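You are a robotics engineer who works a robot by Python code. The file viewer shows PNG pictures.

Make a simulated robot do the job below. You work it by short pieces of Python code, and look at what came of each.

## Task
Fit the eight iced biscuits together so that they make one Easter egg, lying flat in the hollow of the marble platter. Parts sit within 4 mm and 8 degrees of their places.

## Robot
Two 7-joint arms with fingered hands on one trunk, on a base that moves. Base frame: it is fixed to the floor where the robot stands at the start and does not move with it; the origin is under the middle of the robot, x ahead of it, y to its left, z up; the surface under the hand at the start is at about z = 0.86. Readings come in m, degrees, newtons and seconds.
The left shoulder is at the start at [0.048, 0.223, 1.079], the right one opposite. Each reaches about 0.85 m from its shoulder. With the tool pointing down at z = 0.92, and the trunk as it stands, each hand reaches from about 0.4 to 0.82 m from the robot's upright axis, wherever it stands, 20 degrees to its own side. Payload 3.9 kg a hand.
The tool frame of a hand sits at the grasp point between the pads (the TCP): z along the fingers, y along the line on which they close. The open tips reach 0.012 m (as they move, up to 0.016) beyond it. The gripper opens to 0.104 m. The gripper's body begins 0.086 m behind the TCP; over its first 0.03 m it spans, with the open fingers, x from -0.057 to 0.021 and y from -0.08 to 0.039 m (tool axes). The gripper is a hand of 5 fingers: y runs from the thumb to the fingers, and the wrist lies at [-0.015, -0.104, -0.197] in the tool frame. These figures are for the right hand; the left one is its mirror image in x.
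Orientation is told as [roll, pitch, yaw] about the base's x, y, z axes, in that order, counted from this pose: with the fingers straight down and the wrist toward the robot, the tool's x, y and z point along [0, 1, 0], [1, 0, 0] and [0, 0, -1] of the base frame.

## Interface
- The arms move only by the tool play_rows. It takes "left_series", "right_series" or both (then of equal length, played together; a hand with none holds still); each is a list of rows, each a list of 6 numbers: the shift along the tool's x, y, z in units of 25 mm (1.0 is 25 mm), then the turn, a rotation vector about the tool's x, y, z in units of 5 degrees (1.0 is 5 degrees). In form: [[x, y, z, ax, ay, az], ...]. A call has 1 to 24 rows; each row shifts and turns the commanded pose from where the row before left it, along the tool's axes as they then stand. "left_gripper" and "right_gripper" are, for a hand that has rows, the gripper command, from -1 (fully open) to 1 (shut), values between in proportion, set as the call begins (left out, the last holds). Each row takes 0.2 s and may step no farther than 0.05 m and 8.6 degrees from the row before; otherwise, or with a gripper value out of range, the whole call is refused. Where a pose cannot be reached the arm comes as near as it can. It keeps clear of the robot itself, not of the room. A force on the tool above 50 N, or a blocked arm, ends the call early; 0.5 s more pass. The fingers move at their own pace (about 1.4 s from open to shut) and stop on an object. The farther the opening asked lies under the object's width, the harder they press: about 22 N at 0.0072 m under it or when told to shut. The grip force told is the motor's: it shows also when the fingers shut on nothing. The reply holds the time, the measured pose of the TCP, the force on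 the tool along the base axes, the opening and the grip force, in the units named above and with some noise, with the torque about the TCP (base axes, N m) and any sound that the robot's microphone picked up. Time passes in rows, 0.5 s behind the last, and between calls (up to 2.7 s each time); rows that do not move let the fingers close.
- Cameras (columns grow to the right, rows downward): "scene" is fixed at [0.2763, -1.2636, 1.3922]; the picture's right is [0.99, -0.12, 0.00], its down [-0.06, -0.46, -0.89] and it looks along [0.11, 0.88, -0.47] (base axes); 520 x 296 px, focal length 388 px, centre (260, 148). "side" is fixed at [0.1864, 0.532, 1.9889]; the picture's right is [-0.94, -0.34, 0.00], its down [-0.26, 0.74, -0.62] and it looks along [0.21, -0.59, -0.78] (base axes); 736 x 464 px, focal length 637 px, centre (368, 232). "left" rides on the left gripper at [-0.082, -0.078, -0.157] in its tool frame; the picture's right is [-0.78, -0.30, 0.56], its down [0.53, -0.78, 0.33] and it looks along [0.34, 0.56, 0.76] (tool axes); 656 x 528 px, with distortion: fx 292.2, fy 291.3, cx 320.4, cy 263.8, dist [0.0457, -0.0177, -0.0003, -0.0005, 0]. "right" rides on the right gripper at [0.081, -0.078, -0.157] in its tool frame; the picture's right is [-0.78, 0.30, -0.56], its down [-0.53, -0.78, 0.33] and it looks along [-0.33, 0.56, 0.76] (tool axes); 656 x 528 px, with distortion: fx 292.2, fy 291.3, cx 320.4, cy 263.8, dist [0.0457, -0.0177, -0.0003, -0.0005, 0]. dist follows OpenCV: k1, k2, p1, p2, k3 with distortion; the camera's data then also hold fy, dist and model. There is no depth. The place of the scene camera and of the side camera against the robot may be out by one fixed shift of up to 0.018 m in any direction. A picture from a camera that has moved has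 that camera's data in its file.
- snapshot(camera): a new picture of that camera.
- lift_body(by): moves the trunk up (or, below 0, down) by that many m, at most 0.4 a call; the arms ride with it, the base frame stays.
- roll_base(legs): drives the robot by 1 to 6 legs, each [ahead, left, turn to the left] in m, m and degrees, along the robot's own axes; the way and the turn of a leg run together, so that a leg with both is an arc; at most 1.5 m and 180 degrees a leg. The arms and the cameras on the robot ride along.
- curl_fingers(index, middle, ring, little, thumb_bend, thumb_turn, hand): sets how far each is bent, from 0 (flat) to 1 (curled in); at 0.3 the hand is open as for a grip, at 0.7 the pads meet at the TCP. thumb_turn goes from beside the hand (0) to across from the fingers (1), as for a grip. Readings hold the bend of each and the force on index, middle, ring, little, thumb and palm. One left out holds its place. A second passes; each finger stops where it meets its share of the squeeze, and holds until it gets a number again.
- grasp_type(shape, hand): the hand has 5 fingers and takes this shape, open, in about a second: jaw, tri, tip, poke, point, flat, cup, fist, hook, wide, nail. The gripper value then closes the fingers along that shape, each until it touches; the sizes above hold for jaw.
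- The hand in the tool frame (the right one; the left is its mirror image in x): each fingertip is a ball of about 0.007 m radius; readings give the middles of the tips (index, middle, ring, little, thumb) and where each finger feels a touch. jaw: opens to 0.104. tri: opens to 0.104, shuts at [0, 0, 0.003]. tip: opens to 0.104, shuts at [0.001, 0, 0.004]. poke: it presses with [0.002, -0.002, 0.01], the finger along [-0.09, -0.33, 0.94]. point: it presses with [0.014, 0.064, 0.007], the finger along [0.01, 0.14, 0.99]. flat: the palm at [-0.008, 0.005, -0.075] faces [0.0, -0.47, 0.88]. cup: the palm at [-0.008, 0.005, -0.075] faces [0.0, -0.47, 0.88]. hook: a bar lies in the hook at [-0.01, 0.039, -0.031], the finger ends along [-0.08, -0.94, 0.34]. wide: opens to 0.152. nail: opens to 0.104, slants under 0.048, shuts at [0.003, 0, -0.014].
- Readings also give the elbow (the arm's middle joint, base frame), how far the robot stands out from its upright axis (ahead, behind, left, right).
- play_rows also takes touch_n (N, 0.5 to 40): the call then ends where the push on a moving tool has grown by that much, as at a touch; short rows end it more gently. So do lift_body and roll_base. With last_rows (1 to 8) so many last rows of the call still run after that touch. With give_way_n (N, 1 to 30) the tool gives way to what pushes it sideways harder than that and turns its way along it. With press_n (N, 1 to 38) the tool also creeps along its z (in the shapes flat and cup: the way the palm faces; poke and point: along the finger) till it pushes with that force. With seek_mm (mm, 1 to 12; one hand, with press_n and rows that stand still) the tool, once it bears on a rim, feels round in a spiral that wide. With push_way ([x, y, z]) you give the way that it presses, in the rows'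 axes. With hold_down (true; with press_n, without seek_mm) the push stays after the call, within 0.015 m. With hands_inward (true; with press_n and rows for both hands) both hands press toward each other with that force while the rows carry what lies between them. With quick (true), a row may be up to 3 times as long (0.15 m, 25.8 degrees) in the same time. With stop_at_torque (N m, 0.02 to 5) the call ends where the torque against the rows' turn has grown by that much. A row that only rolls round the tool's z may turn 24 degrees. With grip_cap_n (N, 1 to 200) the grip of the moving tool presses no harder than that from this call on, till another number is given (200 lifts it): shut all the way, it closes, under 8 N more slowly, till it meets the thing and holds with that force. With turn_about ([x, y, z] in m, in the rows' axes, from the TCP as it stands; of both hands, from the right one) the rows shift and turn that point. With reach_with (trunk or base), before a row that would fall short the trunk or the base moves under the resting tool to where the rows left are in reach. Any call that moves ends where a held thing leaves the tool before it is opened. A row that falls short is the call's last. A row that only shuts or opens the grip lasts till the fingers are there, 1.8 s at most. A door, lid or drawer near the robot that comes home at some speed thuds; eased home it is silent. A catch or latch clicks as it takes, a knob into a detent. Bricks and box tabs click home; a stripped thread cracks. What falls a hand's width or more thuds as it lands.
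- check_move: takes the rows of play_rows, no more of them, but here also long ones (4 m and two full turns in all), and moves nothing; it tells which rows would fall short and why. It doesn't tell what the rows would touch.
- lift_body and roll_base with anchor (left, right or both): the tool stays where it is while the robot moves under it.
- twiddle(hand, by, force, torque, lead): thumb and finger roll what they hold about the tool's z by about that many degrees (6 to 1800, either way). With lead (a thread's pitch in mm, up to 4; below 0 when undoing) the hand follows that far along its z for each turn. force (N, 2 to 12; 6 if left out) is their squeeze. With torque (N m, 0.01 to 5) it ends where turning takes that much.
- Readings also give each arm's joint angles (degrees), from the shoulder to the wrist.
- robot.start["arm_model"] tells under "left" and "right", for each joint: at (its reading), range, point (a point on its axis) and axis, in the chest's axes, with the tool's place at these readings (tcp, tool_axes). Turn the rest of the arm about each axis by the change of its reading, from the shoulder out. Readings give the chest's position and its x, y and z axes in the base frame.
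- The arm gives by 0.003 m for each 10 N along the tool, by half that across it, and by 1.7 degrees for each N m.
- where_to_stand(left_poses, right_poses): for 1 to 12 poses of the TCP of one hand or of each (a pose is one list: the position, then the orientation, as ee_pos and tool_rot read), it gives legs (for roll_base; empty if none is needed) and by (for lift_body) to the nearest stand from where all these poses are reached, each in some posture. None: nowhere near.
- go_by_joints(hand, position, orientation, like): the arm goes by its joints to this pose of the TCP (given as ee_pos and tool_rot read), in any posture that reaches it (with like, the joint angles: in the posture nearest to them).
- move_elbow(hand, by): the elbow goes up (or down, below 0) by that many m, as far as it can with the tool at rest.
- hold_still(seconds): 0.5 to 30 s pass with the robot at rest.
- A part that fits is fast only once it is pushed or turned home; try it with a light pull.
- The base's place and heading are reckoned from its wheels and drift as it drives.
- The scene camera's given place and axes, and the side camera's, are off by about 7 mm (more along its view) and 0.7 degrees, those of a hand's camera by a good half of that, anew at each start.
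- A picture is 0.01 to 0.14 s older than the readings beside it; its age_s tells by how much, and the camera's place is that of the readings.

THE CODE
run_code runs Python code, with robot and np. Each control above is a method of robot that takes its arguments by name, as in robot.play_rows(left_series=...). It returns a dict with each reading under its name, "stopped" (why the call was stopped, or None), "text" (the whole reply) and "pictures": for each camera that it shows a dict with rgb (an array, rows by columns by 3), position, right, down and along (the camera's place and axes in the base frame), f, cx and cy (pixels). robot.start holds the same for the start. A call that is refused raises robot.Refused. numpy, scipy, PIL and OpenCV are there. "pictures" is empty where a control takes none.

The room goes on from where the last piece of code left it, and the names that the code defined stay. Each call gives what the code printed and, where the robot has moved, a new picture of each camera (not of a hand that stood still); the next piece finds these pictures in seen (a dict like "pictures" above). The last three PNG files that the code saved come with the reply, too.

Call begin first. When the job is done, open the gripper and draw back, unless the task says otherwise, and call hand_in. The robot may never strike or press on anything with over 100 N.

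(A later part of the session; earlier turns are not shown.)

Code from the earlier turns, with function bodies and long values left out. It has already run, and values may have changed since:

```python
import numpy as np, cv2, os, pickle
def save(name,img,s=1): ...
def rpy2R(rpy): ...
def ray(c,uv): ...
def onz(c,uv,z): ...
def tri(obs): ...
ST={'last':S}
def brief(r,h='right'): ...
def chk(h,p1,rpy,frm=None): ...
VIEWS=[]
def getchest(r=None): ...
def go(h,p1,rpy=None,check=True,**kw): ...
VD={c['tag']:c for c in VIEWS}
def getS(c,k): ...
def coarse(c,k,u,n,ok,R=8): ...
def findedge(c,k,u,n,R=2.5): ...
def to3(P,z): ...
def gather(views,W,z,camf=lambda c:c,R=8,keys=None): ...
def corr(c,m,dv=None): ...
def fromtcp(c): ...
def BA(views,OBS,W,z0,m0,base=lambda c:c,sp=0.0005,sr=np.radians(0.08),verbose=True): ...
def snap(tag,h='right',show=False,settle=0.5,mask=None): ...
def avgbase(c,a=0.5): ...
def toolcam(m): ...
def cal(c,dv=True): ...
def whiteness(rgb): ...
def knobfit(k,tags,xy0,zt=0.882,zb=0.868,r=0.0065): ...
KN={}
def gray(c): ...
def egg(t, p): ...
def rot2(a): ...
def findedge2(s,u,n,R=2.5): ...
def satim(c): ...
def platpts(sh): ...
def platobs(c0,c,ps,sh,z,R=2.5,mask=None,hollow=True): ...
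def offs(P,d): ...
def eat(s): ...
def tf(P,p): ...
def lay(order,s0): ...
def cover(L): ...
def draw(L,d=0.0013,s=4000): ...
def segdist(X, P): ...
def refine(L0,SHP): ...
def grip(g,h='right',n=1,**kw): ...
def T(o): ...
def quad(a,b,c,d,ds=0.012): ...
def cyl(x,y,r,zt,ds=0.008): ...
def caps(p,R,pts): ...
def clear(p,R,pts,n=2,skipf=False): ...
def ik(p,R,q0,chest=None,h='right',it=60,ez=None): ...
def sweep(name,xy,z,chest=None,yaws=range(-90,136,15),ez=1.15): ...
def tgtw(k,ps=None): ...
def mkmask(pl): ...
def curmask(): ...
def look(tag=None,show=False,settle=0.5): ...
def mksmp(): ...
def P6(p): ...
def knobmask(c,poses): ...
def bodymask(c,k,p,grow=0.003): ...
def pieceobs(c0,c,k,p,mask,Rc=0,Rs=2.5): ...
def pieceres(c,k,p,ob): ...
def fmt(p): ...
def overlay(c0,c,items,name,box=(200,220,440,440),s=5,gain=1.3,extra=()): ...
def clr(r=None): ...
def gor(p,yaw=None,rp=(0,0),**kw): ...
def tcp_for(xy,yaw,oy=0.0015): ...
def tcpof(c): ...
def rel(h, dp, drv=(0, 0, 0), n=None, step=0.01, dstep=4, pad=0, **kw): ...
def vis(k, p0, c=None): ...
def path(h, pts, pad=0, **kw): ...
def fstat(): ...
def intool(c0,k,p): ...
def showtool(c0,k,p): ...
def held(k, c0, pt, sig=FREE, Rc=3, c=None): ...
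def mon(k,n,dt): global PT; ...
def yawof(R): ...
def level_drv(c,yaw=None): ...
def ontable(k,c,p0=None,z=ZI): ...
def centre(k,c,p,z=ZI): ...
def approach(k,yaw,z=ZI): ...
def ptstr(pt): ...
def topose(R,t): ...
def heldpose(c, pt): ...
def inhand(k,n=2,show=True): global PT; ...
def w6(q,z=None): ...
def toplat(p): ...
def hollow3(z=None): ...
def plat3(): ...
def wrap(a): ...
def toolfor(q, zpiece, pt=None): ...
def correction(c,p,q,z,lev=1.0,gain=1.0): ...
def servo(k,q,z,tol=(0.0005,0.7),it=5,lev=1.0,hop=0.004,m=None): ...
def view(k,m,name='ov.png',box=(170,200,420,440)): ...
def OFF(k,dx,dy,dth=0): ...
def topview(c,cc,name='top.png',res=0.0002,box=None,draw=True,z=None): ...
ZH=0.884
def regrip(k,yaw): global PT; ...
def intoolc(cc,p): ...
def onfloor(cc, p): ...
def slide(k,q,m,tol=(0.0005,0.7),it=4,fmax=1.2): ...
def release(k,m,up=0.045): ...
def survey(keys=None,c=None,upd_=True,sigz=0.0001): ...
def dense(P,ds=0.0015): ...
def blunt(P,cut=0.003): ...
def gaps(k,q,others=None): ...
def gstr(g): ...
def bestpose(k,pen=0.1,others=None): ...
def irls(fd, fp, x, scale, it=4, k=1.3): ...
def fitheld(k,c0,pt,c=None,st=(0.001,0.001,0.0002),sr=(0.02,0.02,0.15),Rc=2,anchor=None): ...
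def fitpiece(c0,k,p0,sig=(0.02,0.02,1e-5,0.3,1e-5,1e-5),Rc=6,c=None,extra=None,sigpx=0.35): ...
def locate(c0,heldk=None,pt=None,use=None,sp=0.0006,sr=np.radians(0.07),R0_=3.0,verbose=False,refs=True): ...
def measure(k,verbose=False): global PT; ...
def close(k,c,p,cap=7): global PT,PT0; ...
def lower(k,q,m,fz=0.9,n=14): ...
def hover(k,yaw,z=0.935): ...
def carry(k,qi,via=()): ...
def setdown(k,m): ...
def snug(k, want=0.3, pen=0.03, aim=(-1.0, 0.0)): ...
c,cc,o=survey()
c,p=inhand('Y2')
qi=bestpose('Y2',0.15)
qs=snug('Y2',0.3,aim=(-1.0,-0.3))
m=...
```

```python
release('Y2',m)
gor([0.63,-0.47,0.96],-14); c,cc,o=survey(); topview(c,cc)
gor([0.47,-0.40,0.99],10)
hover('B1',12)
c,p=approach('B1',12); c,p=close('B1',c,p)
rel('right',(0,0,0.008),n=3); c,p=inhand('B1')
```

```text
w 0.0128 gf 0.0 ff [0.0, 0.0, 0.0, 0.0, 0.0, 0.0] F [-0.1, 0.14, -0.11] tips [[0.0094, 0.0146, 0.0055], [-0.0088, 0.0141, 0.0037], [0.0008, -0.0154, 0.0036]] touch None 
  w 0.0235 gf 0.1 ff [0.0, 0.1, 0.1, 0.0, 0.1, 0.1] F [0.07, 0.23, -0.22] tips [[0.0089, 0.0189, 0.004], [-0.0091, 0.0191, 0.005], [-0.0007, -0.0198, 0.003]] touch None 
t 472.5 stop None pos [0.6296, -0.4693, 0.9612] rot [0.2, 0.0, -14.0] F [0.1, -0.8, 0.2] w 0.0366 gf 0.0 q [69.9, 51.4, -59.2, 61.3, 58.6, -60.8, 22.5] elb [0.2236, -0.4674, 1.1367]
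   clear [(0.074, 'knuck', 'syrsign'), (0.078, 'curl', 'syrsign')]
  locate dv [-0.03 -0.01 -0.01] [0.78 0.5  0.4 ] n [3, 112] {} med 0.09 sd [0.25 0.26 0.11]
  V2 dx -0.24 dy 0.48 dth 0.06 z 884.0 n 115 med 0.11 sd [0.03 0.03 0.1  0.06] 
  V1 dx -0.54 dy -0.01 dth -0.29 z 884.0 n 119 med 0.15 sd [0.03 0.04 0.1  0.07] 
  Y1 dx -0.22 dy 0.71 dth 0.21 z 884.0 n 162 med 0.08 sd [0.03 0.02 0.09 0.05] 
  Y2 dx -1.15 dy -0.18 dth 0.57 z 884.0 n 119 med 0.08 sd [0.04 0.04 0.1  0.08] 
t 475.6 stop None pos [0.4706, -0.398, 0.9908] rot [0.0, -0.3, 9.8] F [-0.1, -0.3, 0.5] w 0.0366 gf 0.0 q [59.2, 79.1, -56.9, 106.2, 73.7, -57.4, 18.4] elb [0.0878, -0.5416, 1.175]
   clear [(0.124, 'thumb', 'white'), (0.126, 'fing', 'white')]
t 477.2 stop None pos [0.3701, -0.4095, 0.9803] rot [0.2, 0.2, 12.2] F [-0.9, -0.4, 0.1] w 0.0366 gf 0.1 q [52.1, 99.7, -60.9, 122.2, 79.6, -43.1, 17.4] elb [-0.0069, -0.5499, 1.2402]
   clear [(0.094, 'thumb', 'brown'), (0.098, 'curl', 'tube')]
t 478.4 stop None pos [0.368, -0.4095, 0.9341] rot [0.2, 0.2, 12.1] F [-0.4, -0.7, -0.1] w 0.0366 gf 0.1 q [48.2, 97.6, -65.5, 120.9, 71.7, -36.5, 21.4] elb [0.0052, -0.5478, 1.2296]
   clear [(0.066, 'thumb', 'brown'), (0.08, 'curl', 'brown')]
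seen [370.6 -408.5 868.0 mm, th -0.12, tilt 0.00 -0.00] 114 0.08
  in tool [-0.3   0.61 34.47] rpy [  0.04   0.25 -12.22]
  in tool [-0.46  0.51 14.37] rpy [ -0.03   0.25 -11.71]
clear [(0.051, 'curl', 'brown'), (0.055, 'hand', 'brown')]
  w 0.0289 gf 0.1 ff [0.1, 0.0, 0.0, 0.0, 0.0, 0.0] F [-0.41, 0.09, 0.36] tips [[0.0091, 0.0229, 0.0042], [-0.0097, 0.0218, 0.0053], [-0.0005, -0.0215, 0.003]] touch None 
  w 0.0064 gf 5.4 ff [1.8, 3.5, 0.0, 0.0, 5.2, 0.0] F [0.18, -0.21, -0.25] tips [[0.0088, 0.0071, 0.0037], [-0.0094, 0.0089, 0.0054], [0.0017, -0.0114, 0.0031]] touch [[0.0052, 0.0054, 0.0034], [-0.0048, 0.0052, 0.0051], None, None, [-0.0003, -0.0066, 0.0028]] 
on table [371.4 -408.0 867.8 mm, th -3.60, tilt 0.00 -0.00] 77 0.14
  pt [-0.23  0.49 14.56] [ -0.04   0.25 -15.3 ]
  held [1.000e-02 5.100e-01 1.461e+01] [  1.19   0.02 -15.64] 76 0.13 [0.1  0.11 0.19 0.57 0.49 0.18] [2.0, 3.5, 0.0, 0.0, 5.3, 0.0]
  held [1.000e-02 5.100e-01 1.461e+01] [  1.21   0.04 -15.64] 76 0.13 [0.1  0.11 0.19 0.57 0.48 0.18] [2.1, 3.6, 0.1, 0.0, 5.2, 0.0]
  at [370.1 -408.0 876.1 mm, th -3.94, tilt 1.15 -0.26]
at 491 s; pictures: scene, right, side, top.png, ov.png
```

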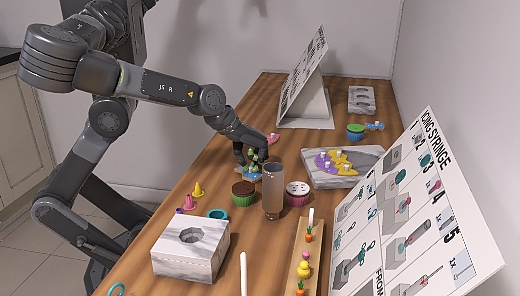

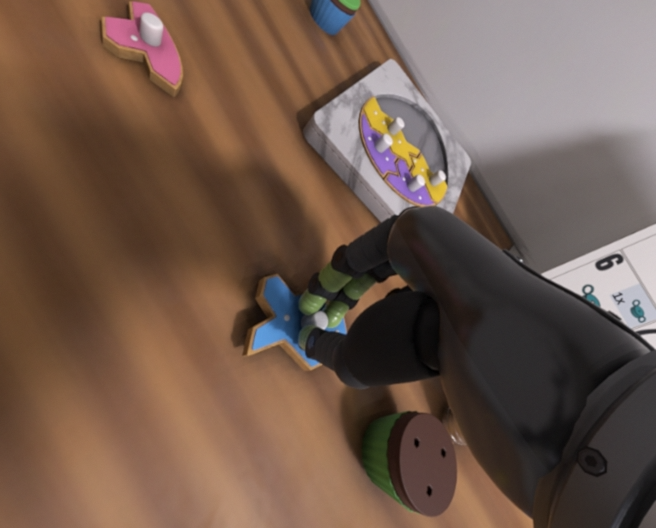

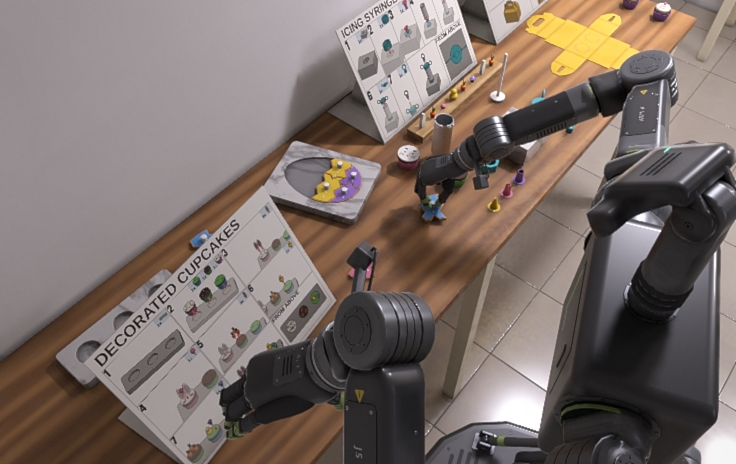

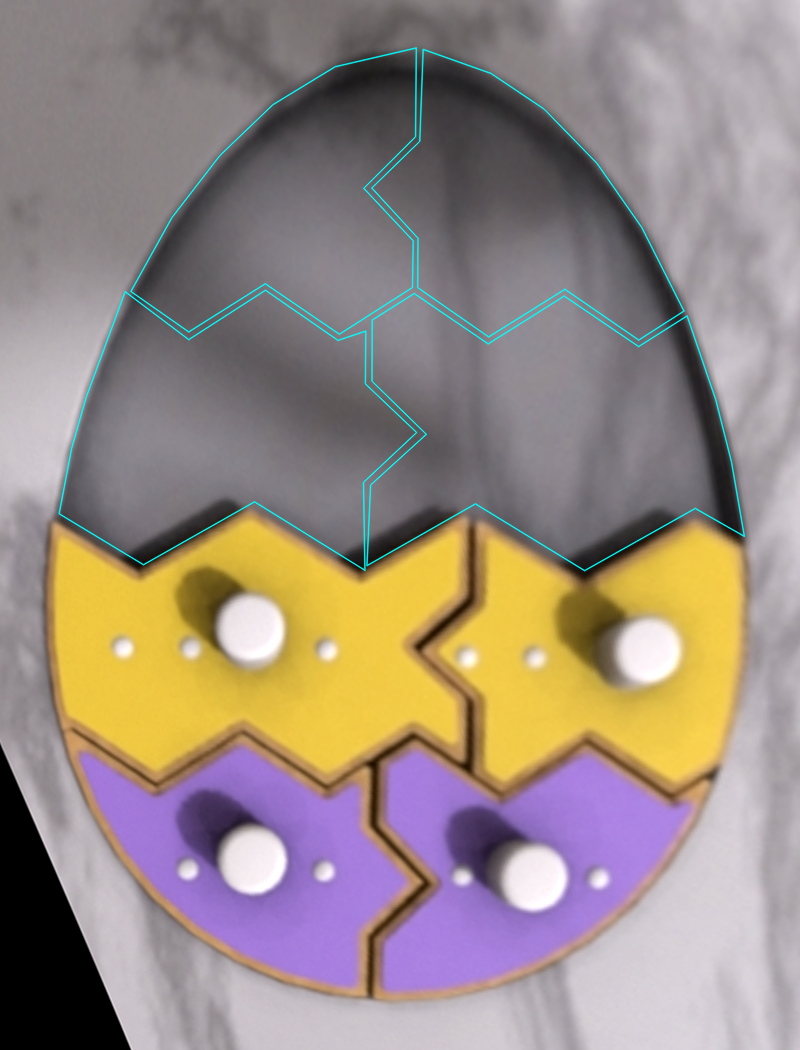

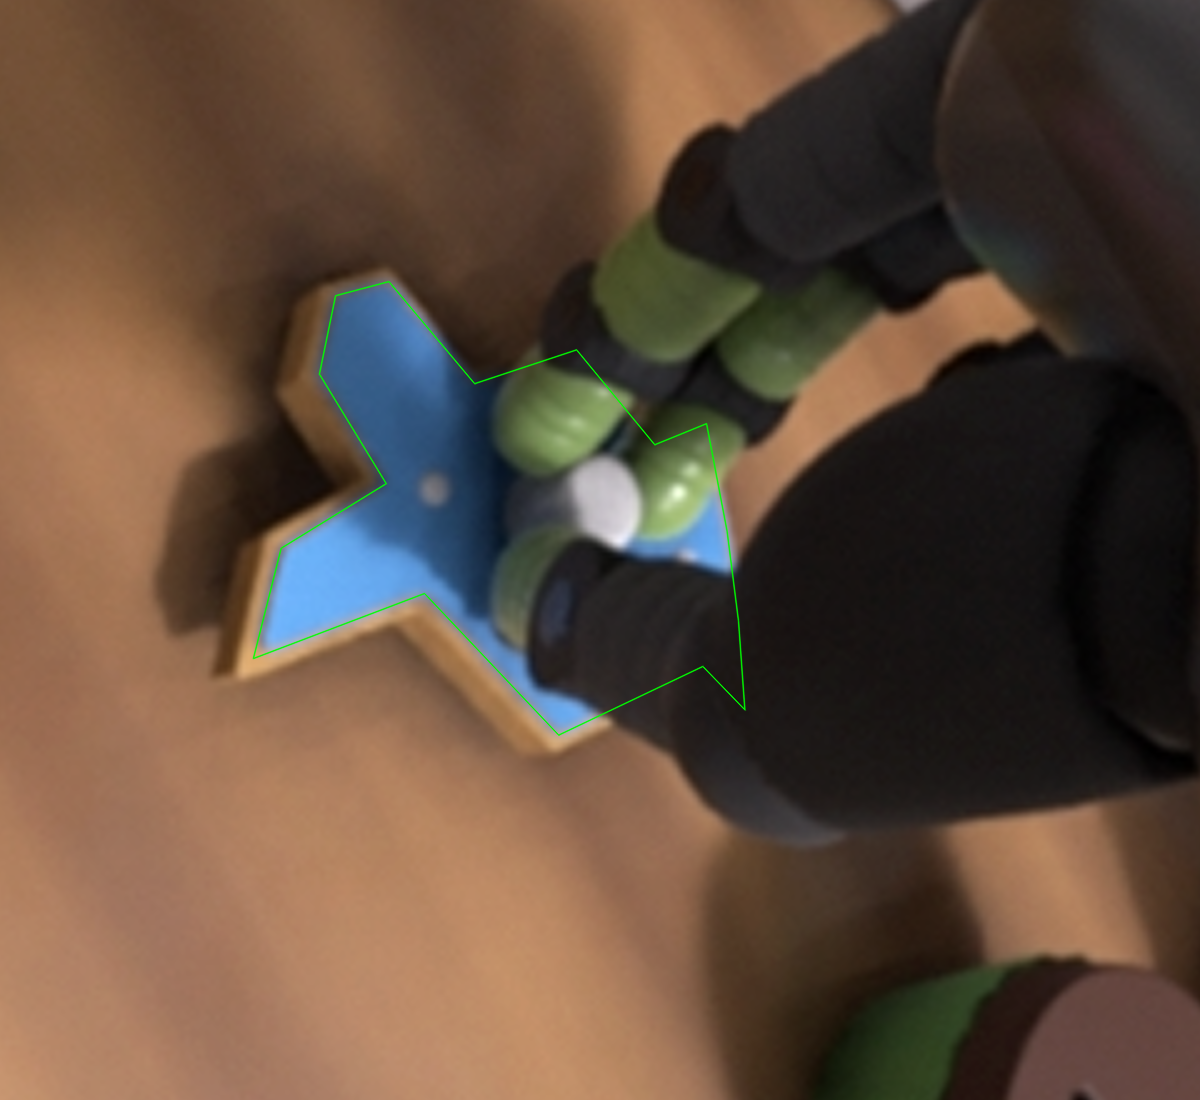

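```python
qi=bestpose('B1',0.15); qs=snug('B1',0.25,aim=(-1.3,-1.0))
m=carry('B1',qi,via=[([0.50,-0.40,0.97],0)])
t,yaw=toolfor(qi,ZH-0.003); tx=chk('right',t,[0,0,yaw])['text']; print(tx)
if tx.startswith('every'):
    m=servo('B1',qi,0.8965,lev=0.5,m=m,it=3)
    m=lower('B1',qi,m)
    if m[2][2]<ZH+0.0015: m=slide('B1',qs,m)
view('B1',m); brief(ST['last']); print(clr())
```

```text
best B1 [0.68 1.69 0.49] wall 1.94 Y1 2.05 Y2 2.07
snug B1 [-0.61 -0.53 -0.43] wall 0.26 Y1 0.23 Y2 1.08
to [ 0.6566 -0.4295  0.9326] -13.4
t 494.8 stop None pos [0.5017, -0.399, 0.9687] rot [-0.3, 0.0, 0.0] F [0.1, 0.0, 0.3] w 0.0063 gf 5.4 q [61.4, 73.0, -60.9, 102.2, 63.4, -59.7, 31.4] elb [0.1203, -0.5324, 1.1569]
   clear [(0.112, 'thumb', 'white'), (0.118, 'fing', 'white')]
t 496.9 stop None pos [0.6554, -0.4303, 0.9603] rot [0.2, 0.2, -13.0] F [-0.4, 0.3, -0.6] w 0.0061 gf 5.8 q [71.7, 45.4, -60.1, 58.1, 56.0, -61.4, 24.2] elb [0.2441, -0.4465, 1.1344]
   clear [(0.083, 'knuck', 'wall'), (0.084, 'fing', 'wall')]
t 498.0 stop None pos [0.656, -0.429, 0.9321] rot [-0.2, 0.0, -13.7] F [-0.1, 0.2, -0.1] w 0.0061 gf 5.6 q [70.2, 44.7, -62.4, 56.6, 55.4, -57.9, 25.8] elb [0.2496, -0.4383, 1.1262]
   clear [(0.083, 'knuck', 'wall'), (0.084, 'fing', 'wall')]
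  locate dv [-0.05  0.05 -0.03] [-0.26  0.28 -0.02] n [17, 75] {'V2': 99, 'V1': 101, 'Y1': 162, 'Y2': 109} med 0.10 sd [0.22 0.2  0.13]
  B1 dx 0.22 dy 2.32 dth -0.82 | z 917.7 tilt 1.7 1.2 | F [0.2 0.  0.1] ff [2.2, 3.6, 5.0] | n 75 0.11 b-0.05 | pt [ 0.16  0.3  14.61] [  1.04   1.87 -16.61] | wall 2.49 Y1 2.73 Y2 0.66
every row is in reach
right fingertips at the last pose, as now bent (base frame): [[0.667, -0.422, 0.892], [0.663, -0.44, 0.891], [0.645, -0.452, 0.959], [0.642, -0.463, 0.964], [0.647, -0.426, 0.893]]
  B1 dx 0.94 dy 2.03 dth 0.62 | z 897.4 tilt 0.8 -0.1 | F [ 0.2  0.3 -0.1] ff [2.3, 3.6, 5.0] | n 76 0.12 b-0.00 | pt [ 0.08  0.49 14.62] [  1.15   1.18 -16.47] | wall 2.16 Y1 2.49 Y2 2.20
  B1 dx 0.74 dy 1.53 dth 0.62 | z 895.0 tilt 0.8 -0.2 | F [-0.1 -0.1 -0.2] ff [2.2, 3.6, 5.0] | n 76 0.11 b0.01 | pt [ 0.07  0.5  14.62] [  1.21   1.11 -16.48] | wall 1.75 Y1 2.12 Y2 2.35
  B1 dx 0.93 dy 2.40 dth 0.61 | z 892.6 tilt 0.8 -0.1 | F [ 0.1  0.  -0.8] ff [2.2, 3.6, 5.1] | n 76 0.10 b0.01 | pt [ 0.05  0.53 14.62] [  1.17   1.07 -16.48] | wall 2.49 Y1 2.70 Y2 2.05
  B1 dx 0.84 dy 2.12 dth 0.62 | z 890.8 tilt 0.8 -0.2 | F [ 0.   0.  -0.2] ff [2.1, 3.7, 5.1] | n 76 0.09 b0.01 | pt [ 0.04  0.54 14.61] [  1.14   1.09 -16.49] | wall 2.28 Y1 2.51 Y2 2.17
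  B1 dx 0.93 dy 1.77 dth 0.64 | z 888.3 tilt 0.6 -0.1 | F [-0.1  0.1 -0.2] ff [2.2, 3.5, 5.0] | n 76 0.12 b0.02 | pt [-0.    0.59 14.61] [  1.01   1.   -16.47] | wall 1.93 Y1 2.33 Y2 2.35
  B1 dx 0.89 dy 1.49 dth 0.66 | z 886.5 tilt 0.5 -0.2 | F [-0.1 -0.2 -0.2] ff [2.2, 3.5, 5.0] | n 76 0.09 b0.01 | pt [-1.000e-02  6.100e-01  1.461e+01] [  0.97   0.95 -16.45] | wall 1.68 Y1 2.16 Y2 2.45
  B1 dx 0.84 dy 0.91 dth 0.67 | z 884.4 tilt 0.0 -0.3 | F [-0.2 -0.3  0.3] ff [2.2, 3.8, 5.1] | n 75 0.10 b-0.00 | pt [-0.13  0.67 14.61] [  0.57   0.67 -16.42] | wall 1.10 Y1 1.84 Y2 2.72
  B1 dx -0.59 dy -0.29 dth -0.49 | z 884.3 tilt -0.0 -0.1 | F [-0.2  0.4 -0.1] ff [2.2, 3.8, 5.0] | n 75 0.08 b0.05 | pt [-0.14  0.68 14.61] [  0.45   0.63 -16.57] | wall 0.47 Y1 0.55 Y2 1.36
t 509.4 stop None pos [0.6549, -0.431, 0.8987] rot [-0.6, -0.5, -13.5] F [0.1, -0.5, 0.5] w 0.0061 gf 6.2 q [66.8, 44.0, -62.3, 55.1, 54.0, -53.7, 25.9] elb [0.2452, -0.4392, 1.113]
[(0.084, 'knuck', 'wall'), (0.085, 'fing', 'wall')]
at 509 s; pictures: scene, right, side, ov.png
```

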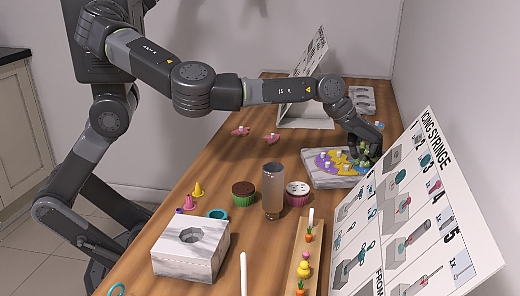

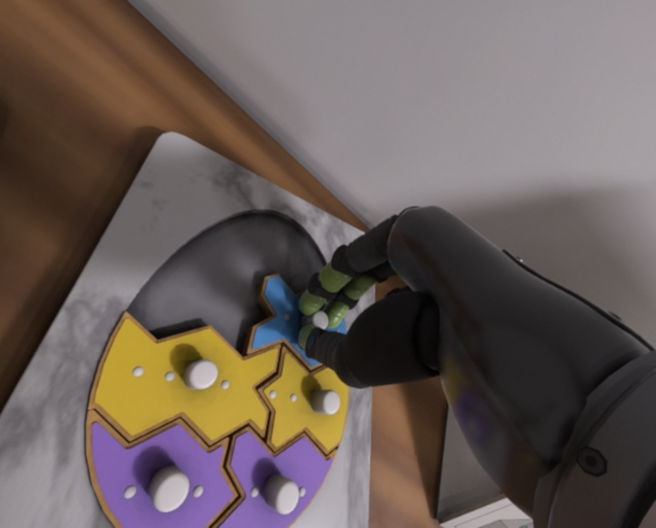

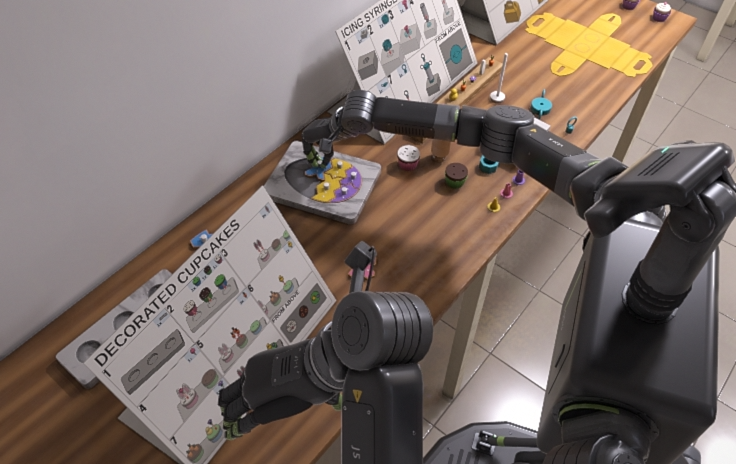

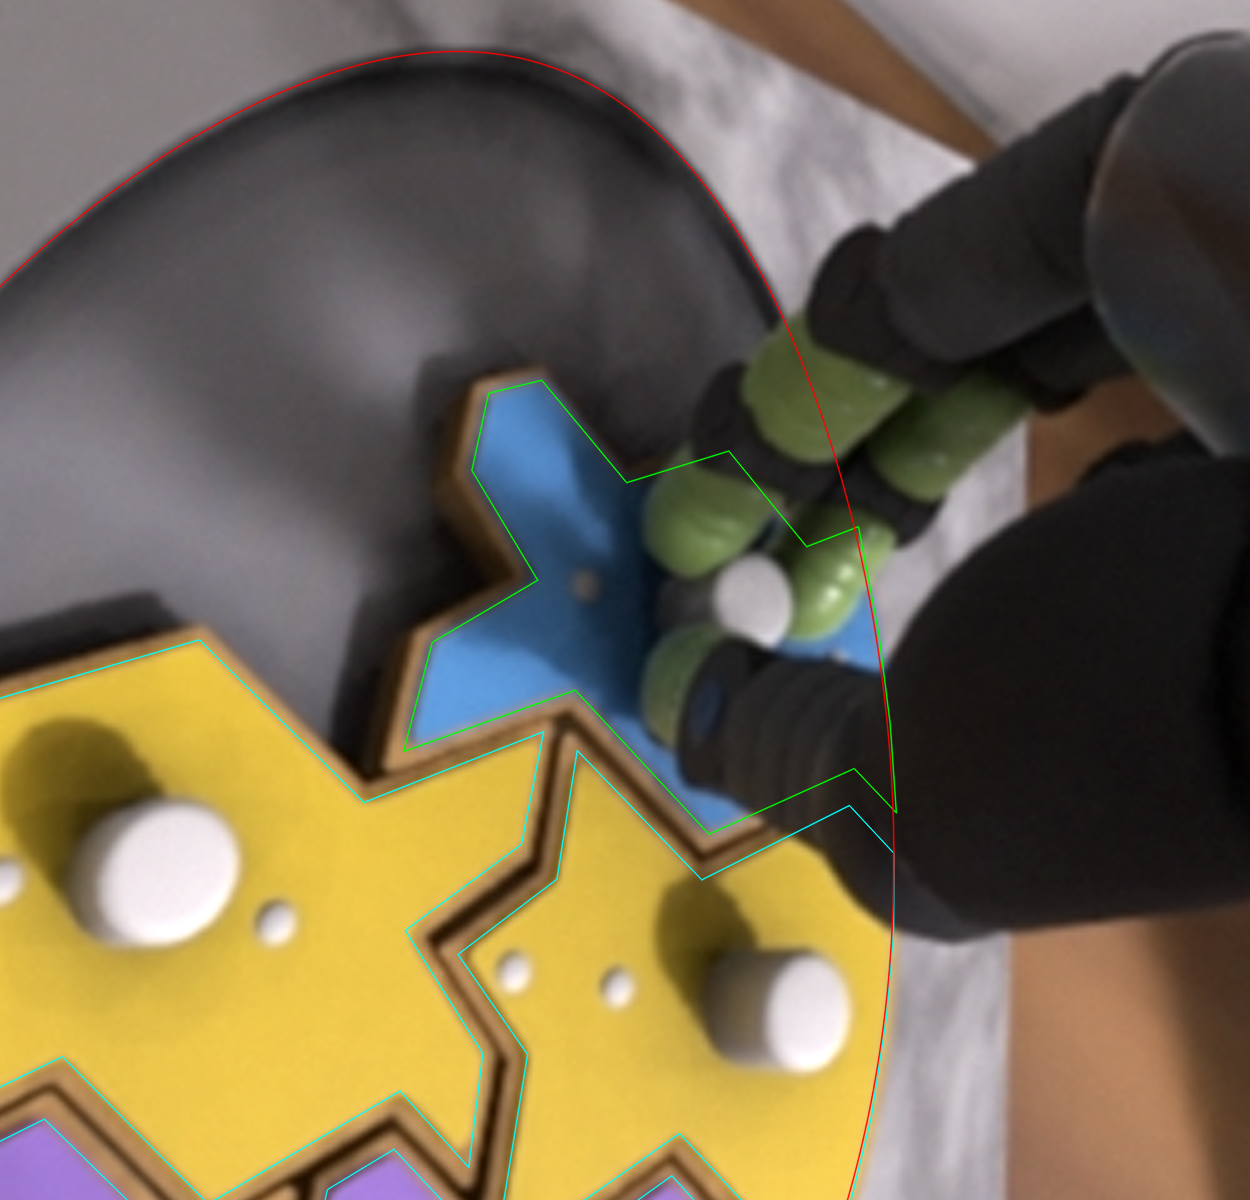

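```python
m=slide('B1',OFF('B1',-1.1,-0.6,-0.3),m,tol=(0.0003,0.7),it=2)
release('B1',m)
gor([0.64,-0.47,0.96],-14); c,cc,o=survey(); topview(c,cc)
print('leg',onz(seen['side'],[(451,395),(444,390),(458,390)],0.0).round(3),onz(seen['side'],[(605,198)],0.0).round(3))
for t in VIEWS:
    if t['read']['right_tool_rot'][2]>60 and abs(t['read']['right_ee_pos'][0]-0.273)<0.01: cb=t
for z in [0.1,0.2,0.3]: print(z,onz(cal(cb),[(174,215),(160,280),(100,318),(130,145),(60,70),(10,328)],z).round(3).tolist())
print(robot.where_to_stand(right_poses=[[0.816,-0.15,0.88,0,0,10],[0.816,-0.15,0.98,0,0,10],[0.70,-0.42,0.895,0,0,-15],[0.45,-0.32,0.88,0,0,-60]])['text'])
cp,cR=getchest()
for dx,dy in [(0.10,0),(0.13,0),(0.16,0),(0.13,0.05)]:
    ch=(cp+[dx,dy,0],cR); print(dx,dy)
    sweep(' B2 pick',KN['B2'],0.882,ch,yaws=range(-45,76,15)); sweep(' B2 place',tgtw('B2')[:2],0.90,ch,yaws=range(-45,136,15)); sweep(' P1 place',tgtw('P1')[:2],0.90,ch,yaws=range(-75,76,15))
```

```text
B1 dx -1.10 dy -0.46 dth -0.78 | z 884.1 tilt 0.1 0.3 | F [-0.6 -0.3  1.2] ff [2.2, 4.1, 5.4] | n 76 0.08 b0.09 | pt [-0.28  0.61 14.56] [  0.43   1.01 -16.86] | wall 0.46 Y1 0.68 Y2 0.74
  w 0.0152 gf 0.0 ff [0.0, 0.0, 0.0, 0.0, 0.1, 0.0] F [0.01, -0.02, 0.61] tips [[0.0078, 0.0141, 0.0036], [-0.0089, 0.0141, 0.0038], [-0.0007, -0.0161, 0.003]] touch None 
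  w 0.0222 gf 0.1 ff [0.0, 0.0, 0.1, 0.1, 0.0, 0.0] F [0.07, 0.0, 0.17] tips [[0.0084, 0.0179, 0.0033], [-0.0086, 0.0187, 0.0048], [-0.0001, -0.0194, 0.0028]] touch None 
t 517.4 stop None pos [0.6396, -0.4696, 0.9579] rot [-0.1, 0.1, -13.8] F [-0.4, -0.1, 0.2] w 0.036 gf 0.1 q [70.4, 49.2, -58.8, 57.5, 58.3, -60.3, 20.2] elb [0.2316, -0.461, 1.1361]
   clear [(0.077, 'knuck', 'syrsign'), (0.081, 'curl', 'syrsign')]
  locate dv [-0.01  0.01 -0.01] [-0.14 -0.15  0.35] n [3, 86] {} med 0.07 sd [0.29 0.27 0.13]
  V2 dx -0.40 dy 0.52 dth 0.05 z 884.0 n 114 med 0.13 sd [0.03 0.03 0.1  0.05] 
  V1 dx -0.72 dy -0.05 dth -0.28 z 884.0 n 119 med 0.14 sd [0.03 0.04 0.1  0.07] 
  Y1 dx -0.56 dy 0.61 dth -0.28 z 884.0 n 162 med 0.07 sd [0.02 0.02 0.09 0.04] 
  Y2 dx -1.34 dy -0.24 dth 0.51 z 884.0 n 119 med 0.10 sd [0.04 0.04 0.1  0.08] 
  B1 dx -1.13 dy 0.22 dth -0.22 z 884.0 n 141 med 0.07 sd [0.04 0.04 0.1  0.07] 
leg [[ 0.229 -0.405 -0.   ]
 [ 0.255 -0.414  0.   ]
 [ 0.211 -0.43   0.   ]] [[-0.15  -1.467  0.   ]]
0.1 [[0.271, 0.11, 0.1], [0.256, -0.115, 0.1], [0.135, -0.232, 0.1], [0.125, 0.327, 0.1], [-0.078, 0.521, 0.1], [-0.02, -0.26, 0.1]]
0.2 [[0.261, 0.054, 0.2], [0.247, -0.146, 0.2], [0.139, -0.251, 0.2], [0.13, 0.249, 0.2], [-0.051, 0.422, 0.2], [0.0, -0.277, 0.2]]
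0.3 [[0.25, -0.002, 0.3], [0.238, -0.178, 0.3], [0.143, -0.27, 0.3], [0.135, 0.17, 0.3], [-0.025, 0.323, 0.3], [0.021, -0.293, 0.3]]
legs: [[0.225, 0.15, 0.0]]
by: 0.0
0.1 0
 B2 pick -45:-- -30:-46(fo-cup) -15:-18(fo-cup) 0:5(fo-cup) 15:17(kn-wal) 30:15(kn-wal) 45:-- 60:-- 75:--
 B2 place -45:84 -30:80 -15:91 0:98 15:91 30:84 45:81 60:80 75:77 90:52 105:-- 120:-- 135:--
 P1 place -75:51 -60:50 -45:46(fi-wal) -30:45(fi-wal) -15:45(fi-wal) 0:37(kn-wal) 15:31(kn-wal) 30:29(kn-wal) 45:30(kn-wal) 60:34(kn-wal) 75:--
0.13 0
 B2 pick -45:-48(fo-cup) -30:-25(fo-cup) -15:-5(fo-cup) 0:16(fo-cup) 15:17(kn-wal) 30:15(kn-wal) 45:16(kn-wal) 60:-- 75:--
 B2 place -45:84 -30:80 -15:91 0:98 15:91 30:84 45:81 60:80 75:77 90:52 105:29(wr-wal) 120:12(wr-wal) 135:--
 P1 place -75:51 -60:50 -45:46(fi-wal) -30:45(fi-wal) -15:45(fi-wal) 0:37(kn-wal) 15:31(kn-wal) 30:29(kn-wal) 45:30(kn-wal) 60:34(kn-wal) 75:14(wr-wal)
0.16 0
 B2 pick -45:-28(fo-cup) -30:-13(fo-cup) -15:4(fo-cup) 0:23(fo-cup) 15:17(kn-wal) 30:15(kn-wal) 45:16(kn-wal) 60:21(kn-wal) 75:--
 B2 place -45:84 -30:80 -15:91 0:98 15:91 30:84 45:81 60:80 75:77 90:52 105:29(wr-wal) 120:12(wr-wal) 135:1(wr-wal)
 P1 place -75:51 -60:50 -45:46(fi-wal) -30:45(fi-wal) -15:45(fi-wal) 0:37(kn-wal) 15:31(kn-wal) 30:29(kn-wal) 45:30(kn-wal) 60:34(kn-wal) 75:14(wr-wal)
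0.13 0.05
 B2 pick -45:-50(fo-cup) -30:-30(fo-cup) -15:-9(fo-cup) 0:11(fo-cup) 15:17(kn-wal) 30:15(kn-wal) 45:16(kn-wal) 60:-- 75:--
 B2 place -45:84 -30:80 -15:91 0:98 15:91 30:84 45:81 60:80 75:77 90:52 105:30(wr-wal) 120:-- 135:--
 P1 place -75:51 -60:50 -45:46(fi-wal) -30:45(fi-wal) -15:45(fi-wal) 0:37(kn-wal) 15:31(kn-wal) 30:29(kn-wal) 45:30(kn-wal) 60:34(kn-wal) 75:--
at 518 s; pictures: scene, right, side, top.png
```

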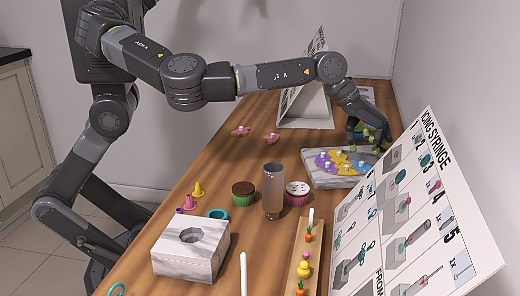

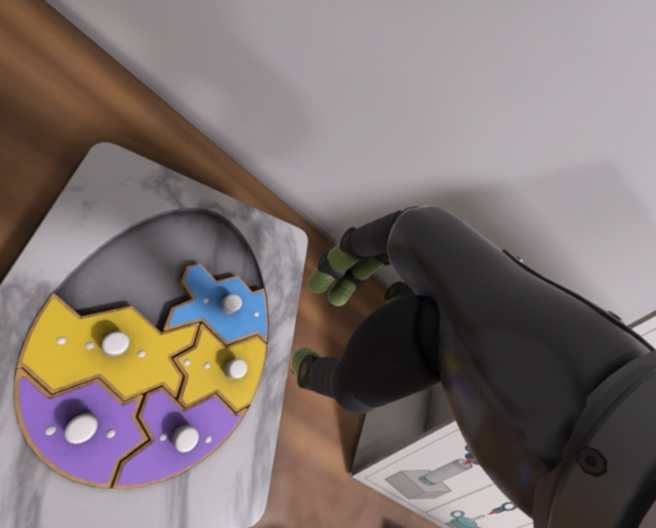

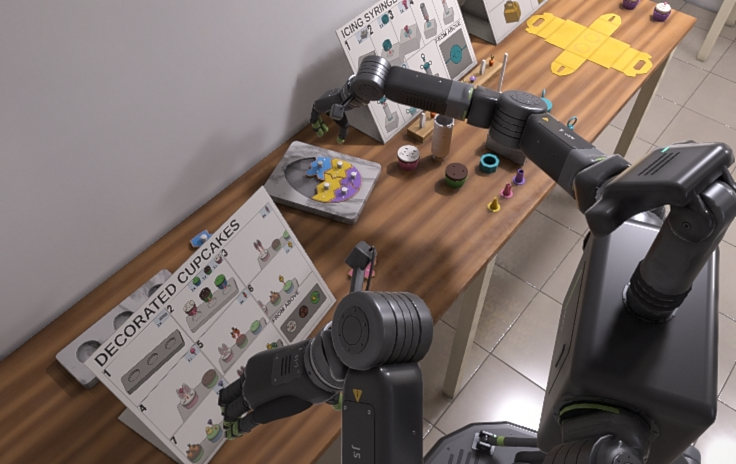

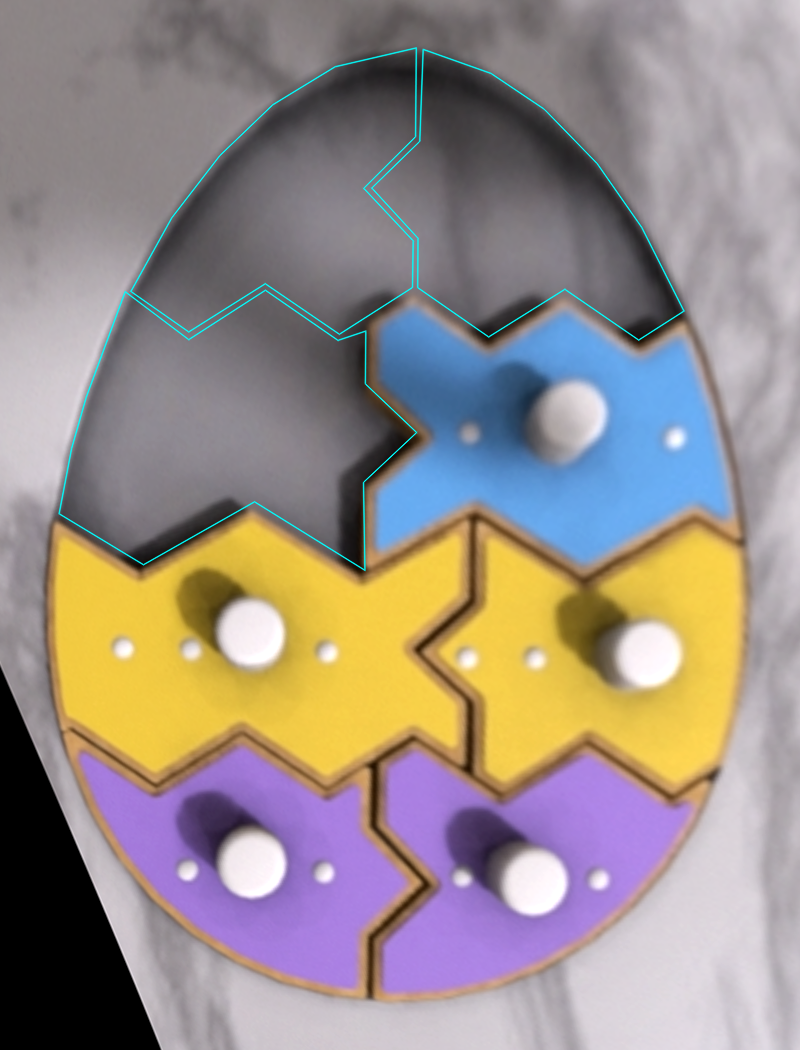

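```python
def ony(c,uv,y):
    r=ray(c,uv); p=np.asarray(c['position']); t=(y-p[1])/r[:,1]; return p+r*t[:,None]
print('trunk',ony(seen['scene'],[(128,120),(142,84),(125,100),(110,150)],-0.1).round(3).tolist())
save('sc.png',seen['scene']['rgb'][0:296,0:260],4)
grip(0.45)
for yaw in [20,40,55,70]:
    gor([0.52,-0.36,0.99],yaw); r=ST['last']; print('yaw',yaw,'extent ahead',round(r['stands out'][0]+r['robot x, y, heading'][0]-r['right_ee_pos'][0],4))
cp,cR=getchest()
for dx in [0.14,0.16,0.18]:
  for yaw in [20,35,45]:
    ch=(cp+[dx,0,0],cR); R=rpy2R([0,0,yaw]); 
    for z in [0.882,0.94]:
        p=np.r_[KN['B2'],z]; q,err,pts=ik(p,R,[70,45,-60,60,70,-60,0],ch,ez=1.13); q,err,pts=ik(p,R,q,ch); print(dx,yaw,z,round(err,4),q.round(),[x for x in clear(p,R,pts,12) if x[2]!='wall'][:3])
print(gstr(gaps('B2',bestpose('B2',0.1))))
```

```text
trunk [[0.005, -0.1, 0.903], [0.064, -0.1, 1.018], [0.006, -0.1, 0.969], [-0.068, -0.1, 0.801]]
t 521.4 stop None pos [0.5209, -0.3599, 0.9902] rot [-0.3, -0.1, 20.1] F [0.8, 0.0, -0.3] w 0.0292 gf 0.1 q [63.0, 67.2, -56.7, 96.2, 76.4, -61.0, 5.8] elb [0.1474, -0.5197, 1.1495]
   clear [(0.151, 'thumb', 'white'), (0.172, 'fore', 'tube')]
yaw 20 extent ahead 0.0643
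t 522.6 stop None pos [0.5195, -0.3598, 0.989] rot [0.0, -0.5, 40.3] F [0.3, -0.4, -0.4] w 0.0292 gf 0.0 q [62.8, 64.7, -54.1, 87.2, 92.6, -64.8, -24.6] elb [0.1586, -0.511, 1.1444]
   clear [(0.145, 'thumb', 'white'), (0.158, 'fore', 'tube')]
yaw 40 extent ahead 0.0607
t 523.6 stop None pos [0.5219, -0.3595, 0.9915] rot [0.3, 0.1, 55.0] F [0.2, 0.1, -0.5] w 0.0292 gf 0.1 q [66.6, 61.0, -55.4, 78.8, 101.0, -72.6, -43.6] elb [0.1776, -0.5022, 1.1411]
   clear [(0.144, 'thumb', 'white'), (0.151, 'fore', 'tube')]
yaw 55 extent ahead 0.0673
t 525.1 stop None pos [0.5192, -0.3613, 0.9891] rot [0.2, 0.1, 70.0] F [0.5, -1.0, 0.4] w 0.0292 gf 0.1 q [68.1, 56.6, -54.4, 70.4, 105.0, -82.2, -60.8] elb [0.1969, -0.4864, 1.138]
   clear [(0.14, 'thumb', 'white'), (0.145, 'fore', 'tube')]
yaw 70 extent ahead 0.07
0.14 20 0.882 0.0 [ 77.  23. -86.  53.  72. -45.  14.] [(0.048, 'fore', 'cupsign'), (0.049, 'thumb', 'green'), (0.057, 'wrist', 'cupsign')]
0.14 20 0.94 0.0 [ 76.  24. -71.  58.  64. -56.  13.] [(0.038, 'cam', 'cupsign'), (0.042, 'fore', 'cupsign'), (0.047, 'wrist', 'cupsign')]
0.14 35 0.882 0.0 [ 77.  22. -84.  46.  90. -45. -16.] [(0.047, 'thumb', 'green'), (0.063, 'cam', 'cupsign'), (0.066, 'fore', 'cupsign')]
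0.14 35 0.94 0.0 [ 76.  23. -68.  51.  77. -56. -13.] [(0.036, 'cam', 'cupsign'), (0.062, 'fore', 'cupsign'), (0.069, 'thumb', 'green')]
0.14 45 0.882 0.0 [ 77.  19. -82.  37. 100. -49. -36.] [(0.048, 'thumb', 'green'), (0.065, 'cam', 'cupsign'), (0.069, 'hand', 'green')]
0.14 45 0.94 0.0 [ 76.  20. -65.  43.  83. -60. -30.] [(0.039, 'cam', 'cupsign'), (0.07, 'fore', 'cupsign'), (0.07, 'thumb', 'green')]
0.16 20 0.882 0.0 [ 76.  27. -86.  62.  68. -46.  21.] [(0.049, 'thumb', 'green'), (0.053, 'fore', 'cupsign'), (0.057, 'wrist', 'cupsign')]
0.16 20 0.94 0.0 [ 75.  28. -73.  66.  63. -57.  18.] [(0.038, 'cam', 'cupsign'), (0.046, 'fore', 'cupsign'), (0.047, 'wrist', 'cupsign')]
0.16 35 0.882 0.0 [ 76.  26. -85.  55.  85. -44.  -8.] [(0.047, 'thumb', 'green'), (0.063, 'cam', 'cupsign'), (0.067, 'hand', 'green')]
0.16 35 0.94 0.0 [ 75.  27. -71.  59.  76. -56.  -7.] [(0.036, 'cam', 'cupsign'), (0.067, 'fore', 'cupsign'), (0.069, 'thumb', 'green')]
0.16 45 0.882 0.0 [ 77.  25. -84.  49.  97. -47. -28.] [(0.048, 'thumb', 'green'), (0.065, 'cam', 'cupsign'), (0.069, 'hand', 'green')]
0.16 45 0.94 0.0 [ 75.  25. -69.  53.  84. -58. -24.] [(0.039, 'cam', 'cupsign'), (0.07, 'thumb', 'green'), (0.078, 'fore', 'cupsign')]
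0.18 20 0.882 0.0 [ 76.  31. -87.  69.  64. -47.  26.] [(0.049, 'thumb', 'green'), (0.056, 'fore', 'cupsign'), (0.057, 'wrist', 'cupsign')]
0.18 20 0.94 0.0 [ 75.  31. -74.  73.  61. -58.  23.] [(0.038, 'cam', 'cupsign'), (0.047, 'wrist', 'cupsign'), (0.049, 'fore', 'cupsign')]
0.18 35 0.882 0.0 [ 76.  30. -86.  63.  81. -44.  -2.] [(0.047, 'thumb', 'green'), (0.063, 'cam', 'cupsign'), (0.067, 'hand', 'green')]
0.18 35 0.94 0.0 [ 75.  31. -73.  67.  75. -56.  -2.] [(0.036, 'cam', 'cupsign'), (0.069, 'thumb', 'green'), (0.072, 'fore', 'cupsign')]
0.18 45 0.882 0.0 [ 76.  29. -85.  58.  93. -46. -22.] [(0.048, 'thumb', 'green'), (0.065, 'cam', 'cupsign'), (0.069, 'hand', 'green')]
0.18 45 0.94 0.0 [ 75.  30. -71.  62.  84. -57. -18.] [(0.039, 'cam', 'cupsign'), (0.07, 'thumb', 'green'), (0.084, 'fore', 'cupsign')]
best B2 [-0.29 -0.07 -1.18] wall 0.62 Y1 0.79 B1 0.66
wall 0.62 Y1 0.79 B1 0.66
at 525 s; pictures: scene, right, side, sc.png
```

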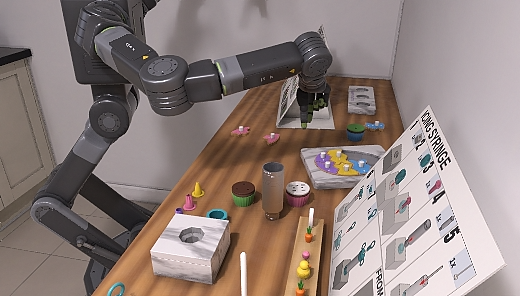

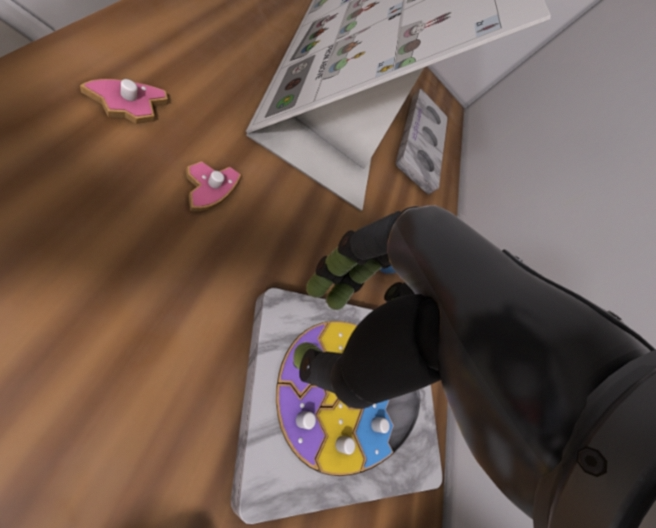

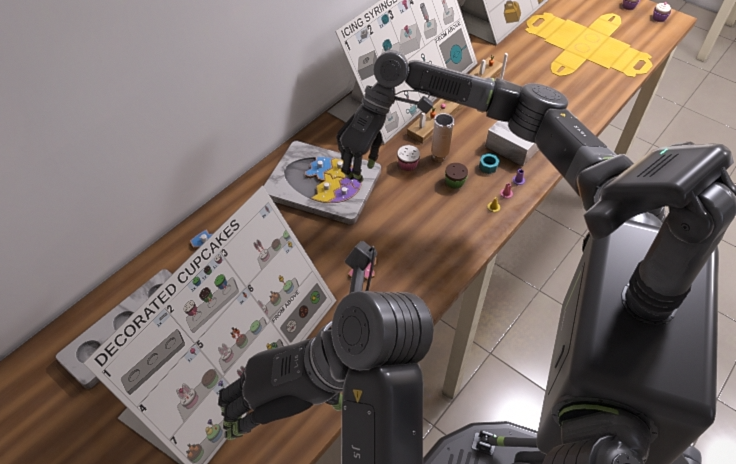

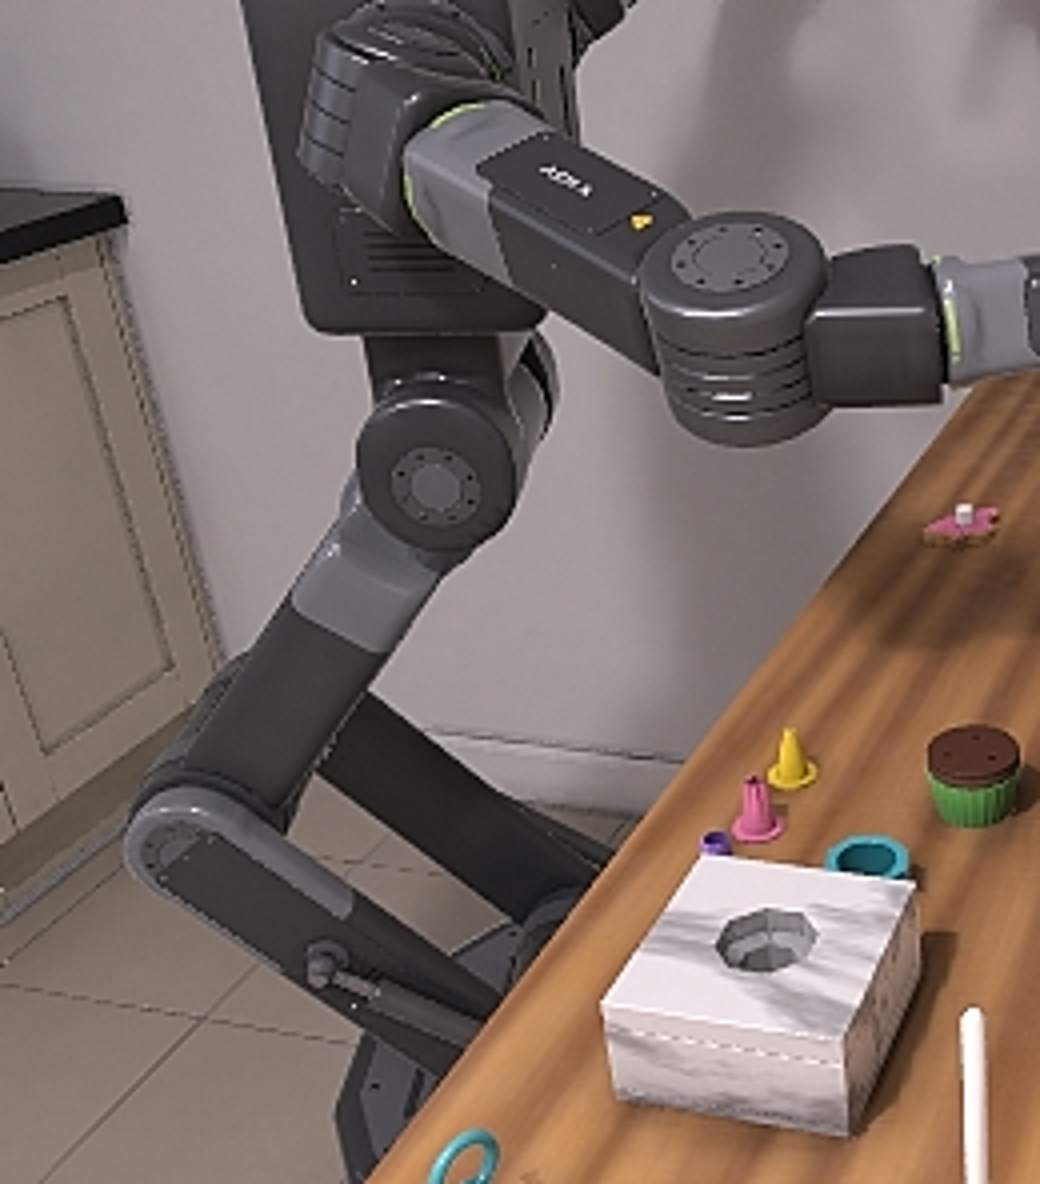

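```python
cn=look()
print('sign corner',tri([(cal(VD['e6']),(594,51)),(cal(cn),(548,18))]))
gor([0.42,-0.37,1.0],10)
r=go('left',[0.33,0.16,1.27],[0,0,0])
print(ST['last']['stands out'])
```

```text
sign corner (array([ 0.63375526, -0.14160708,  1.12361603]), [array([-0.7,  0.6]), array([ 0.6, -0.7])])
t 528.6 stop None pos [0.4189, -0.3688, 0.9998] rot [-0.1, -0.3, 9.8] F [0.4, 0.3, 0.2] w 0.0292 gf 0.1 q [55.8, 86.5, -54.7, 120.1, 71.7, -57.0, 27.9] elb [0.0503, -0.547, 1.1957]
   clear [(0.145, 'thumb', 'brown'), (0.148, 'curl', 'tube')]
t 530.5 stop None pos [0.3309, 0.1599, 1.268] rot [-0.1, 0.0, 0.4] F [0.3, 0.6, -0.2] w 0.1039 gf 0.1 q [129.9, 48.6, -75.7, 122.8, 99.6, -102.5, 75.8] elb [0.1931, 0.4526, 1.3565]
[0.48, 0.355, 0.524, 0.617]
at 530 s; pictures: scene, right, left, side
```

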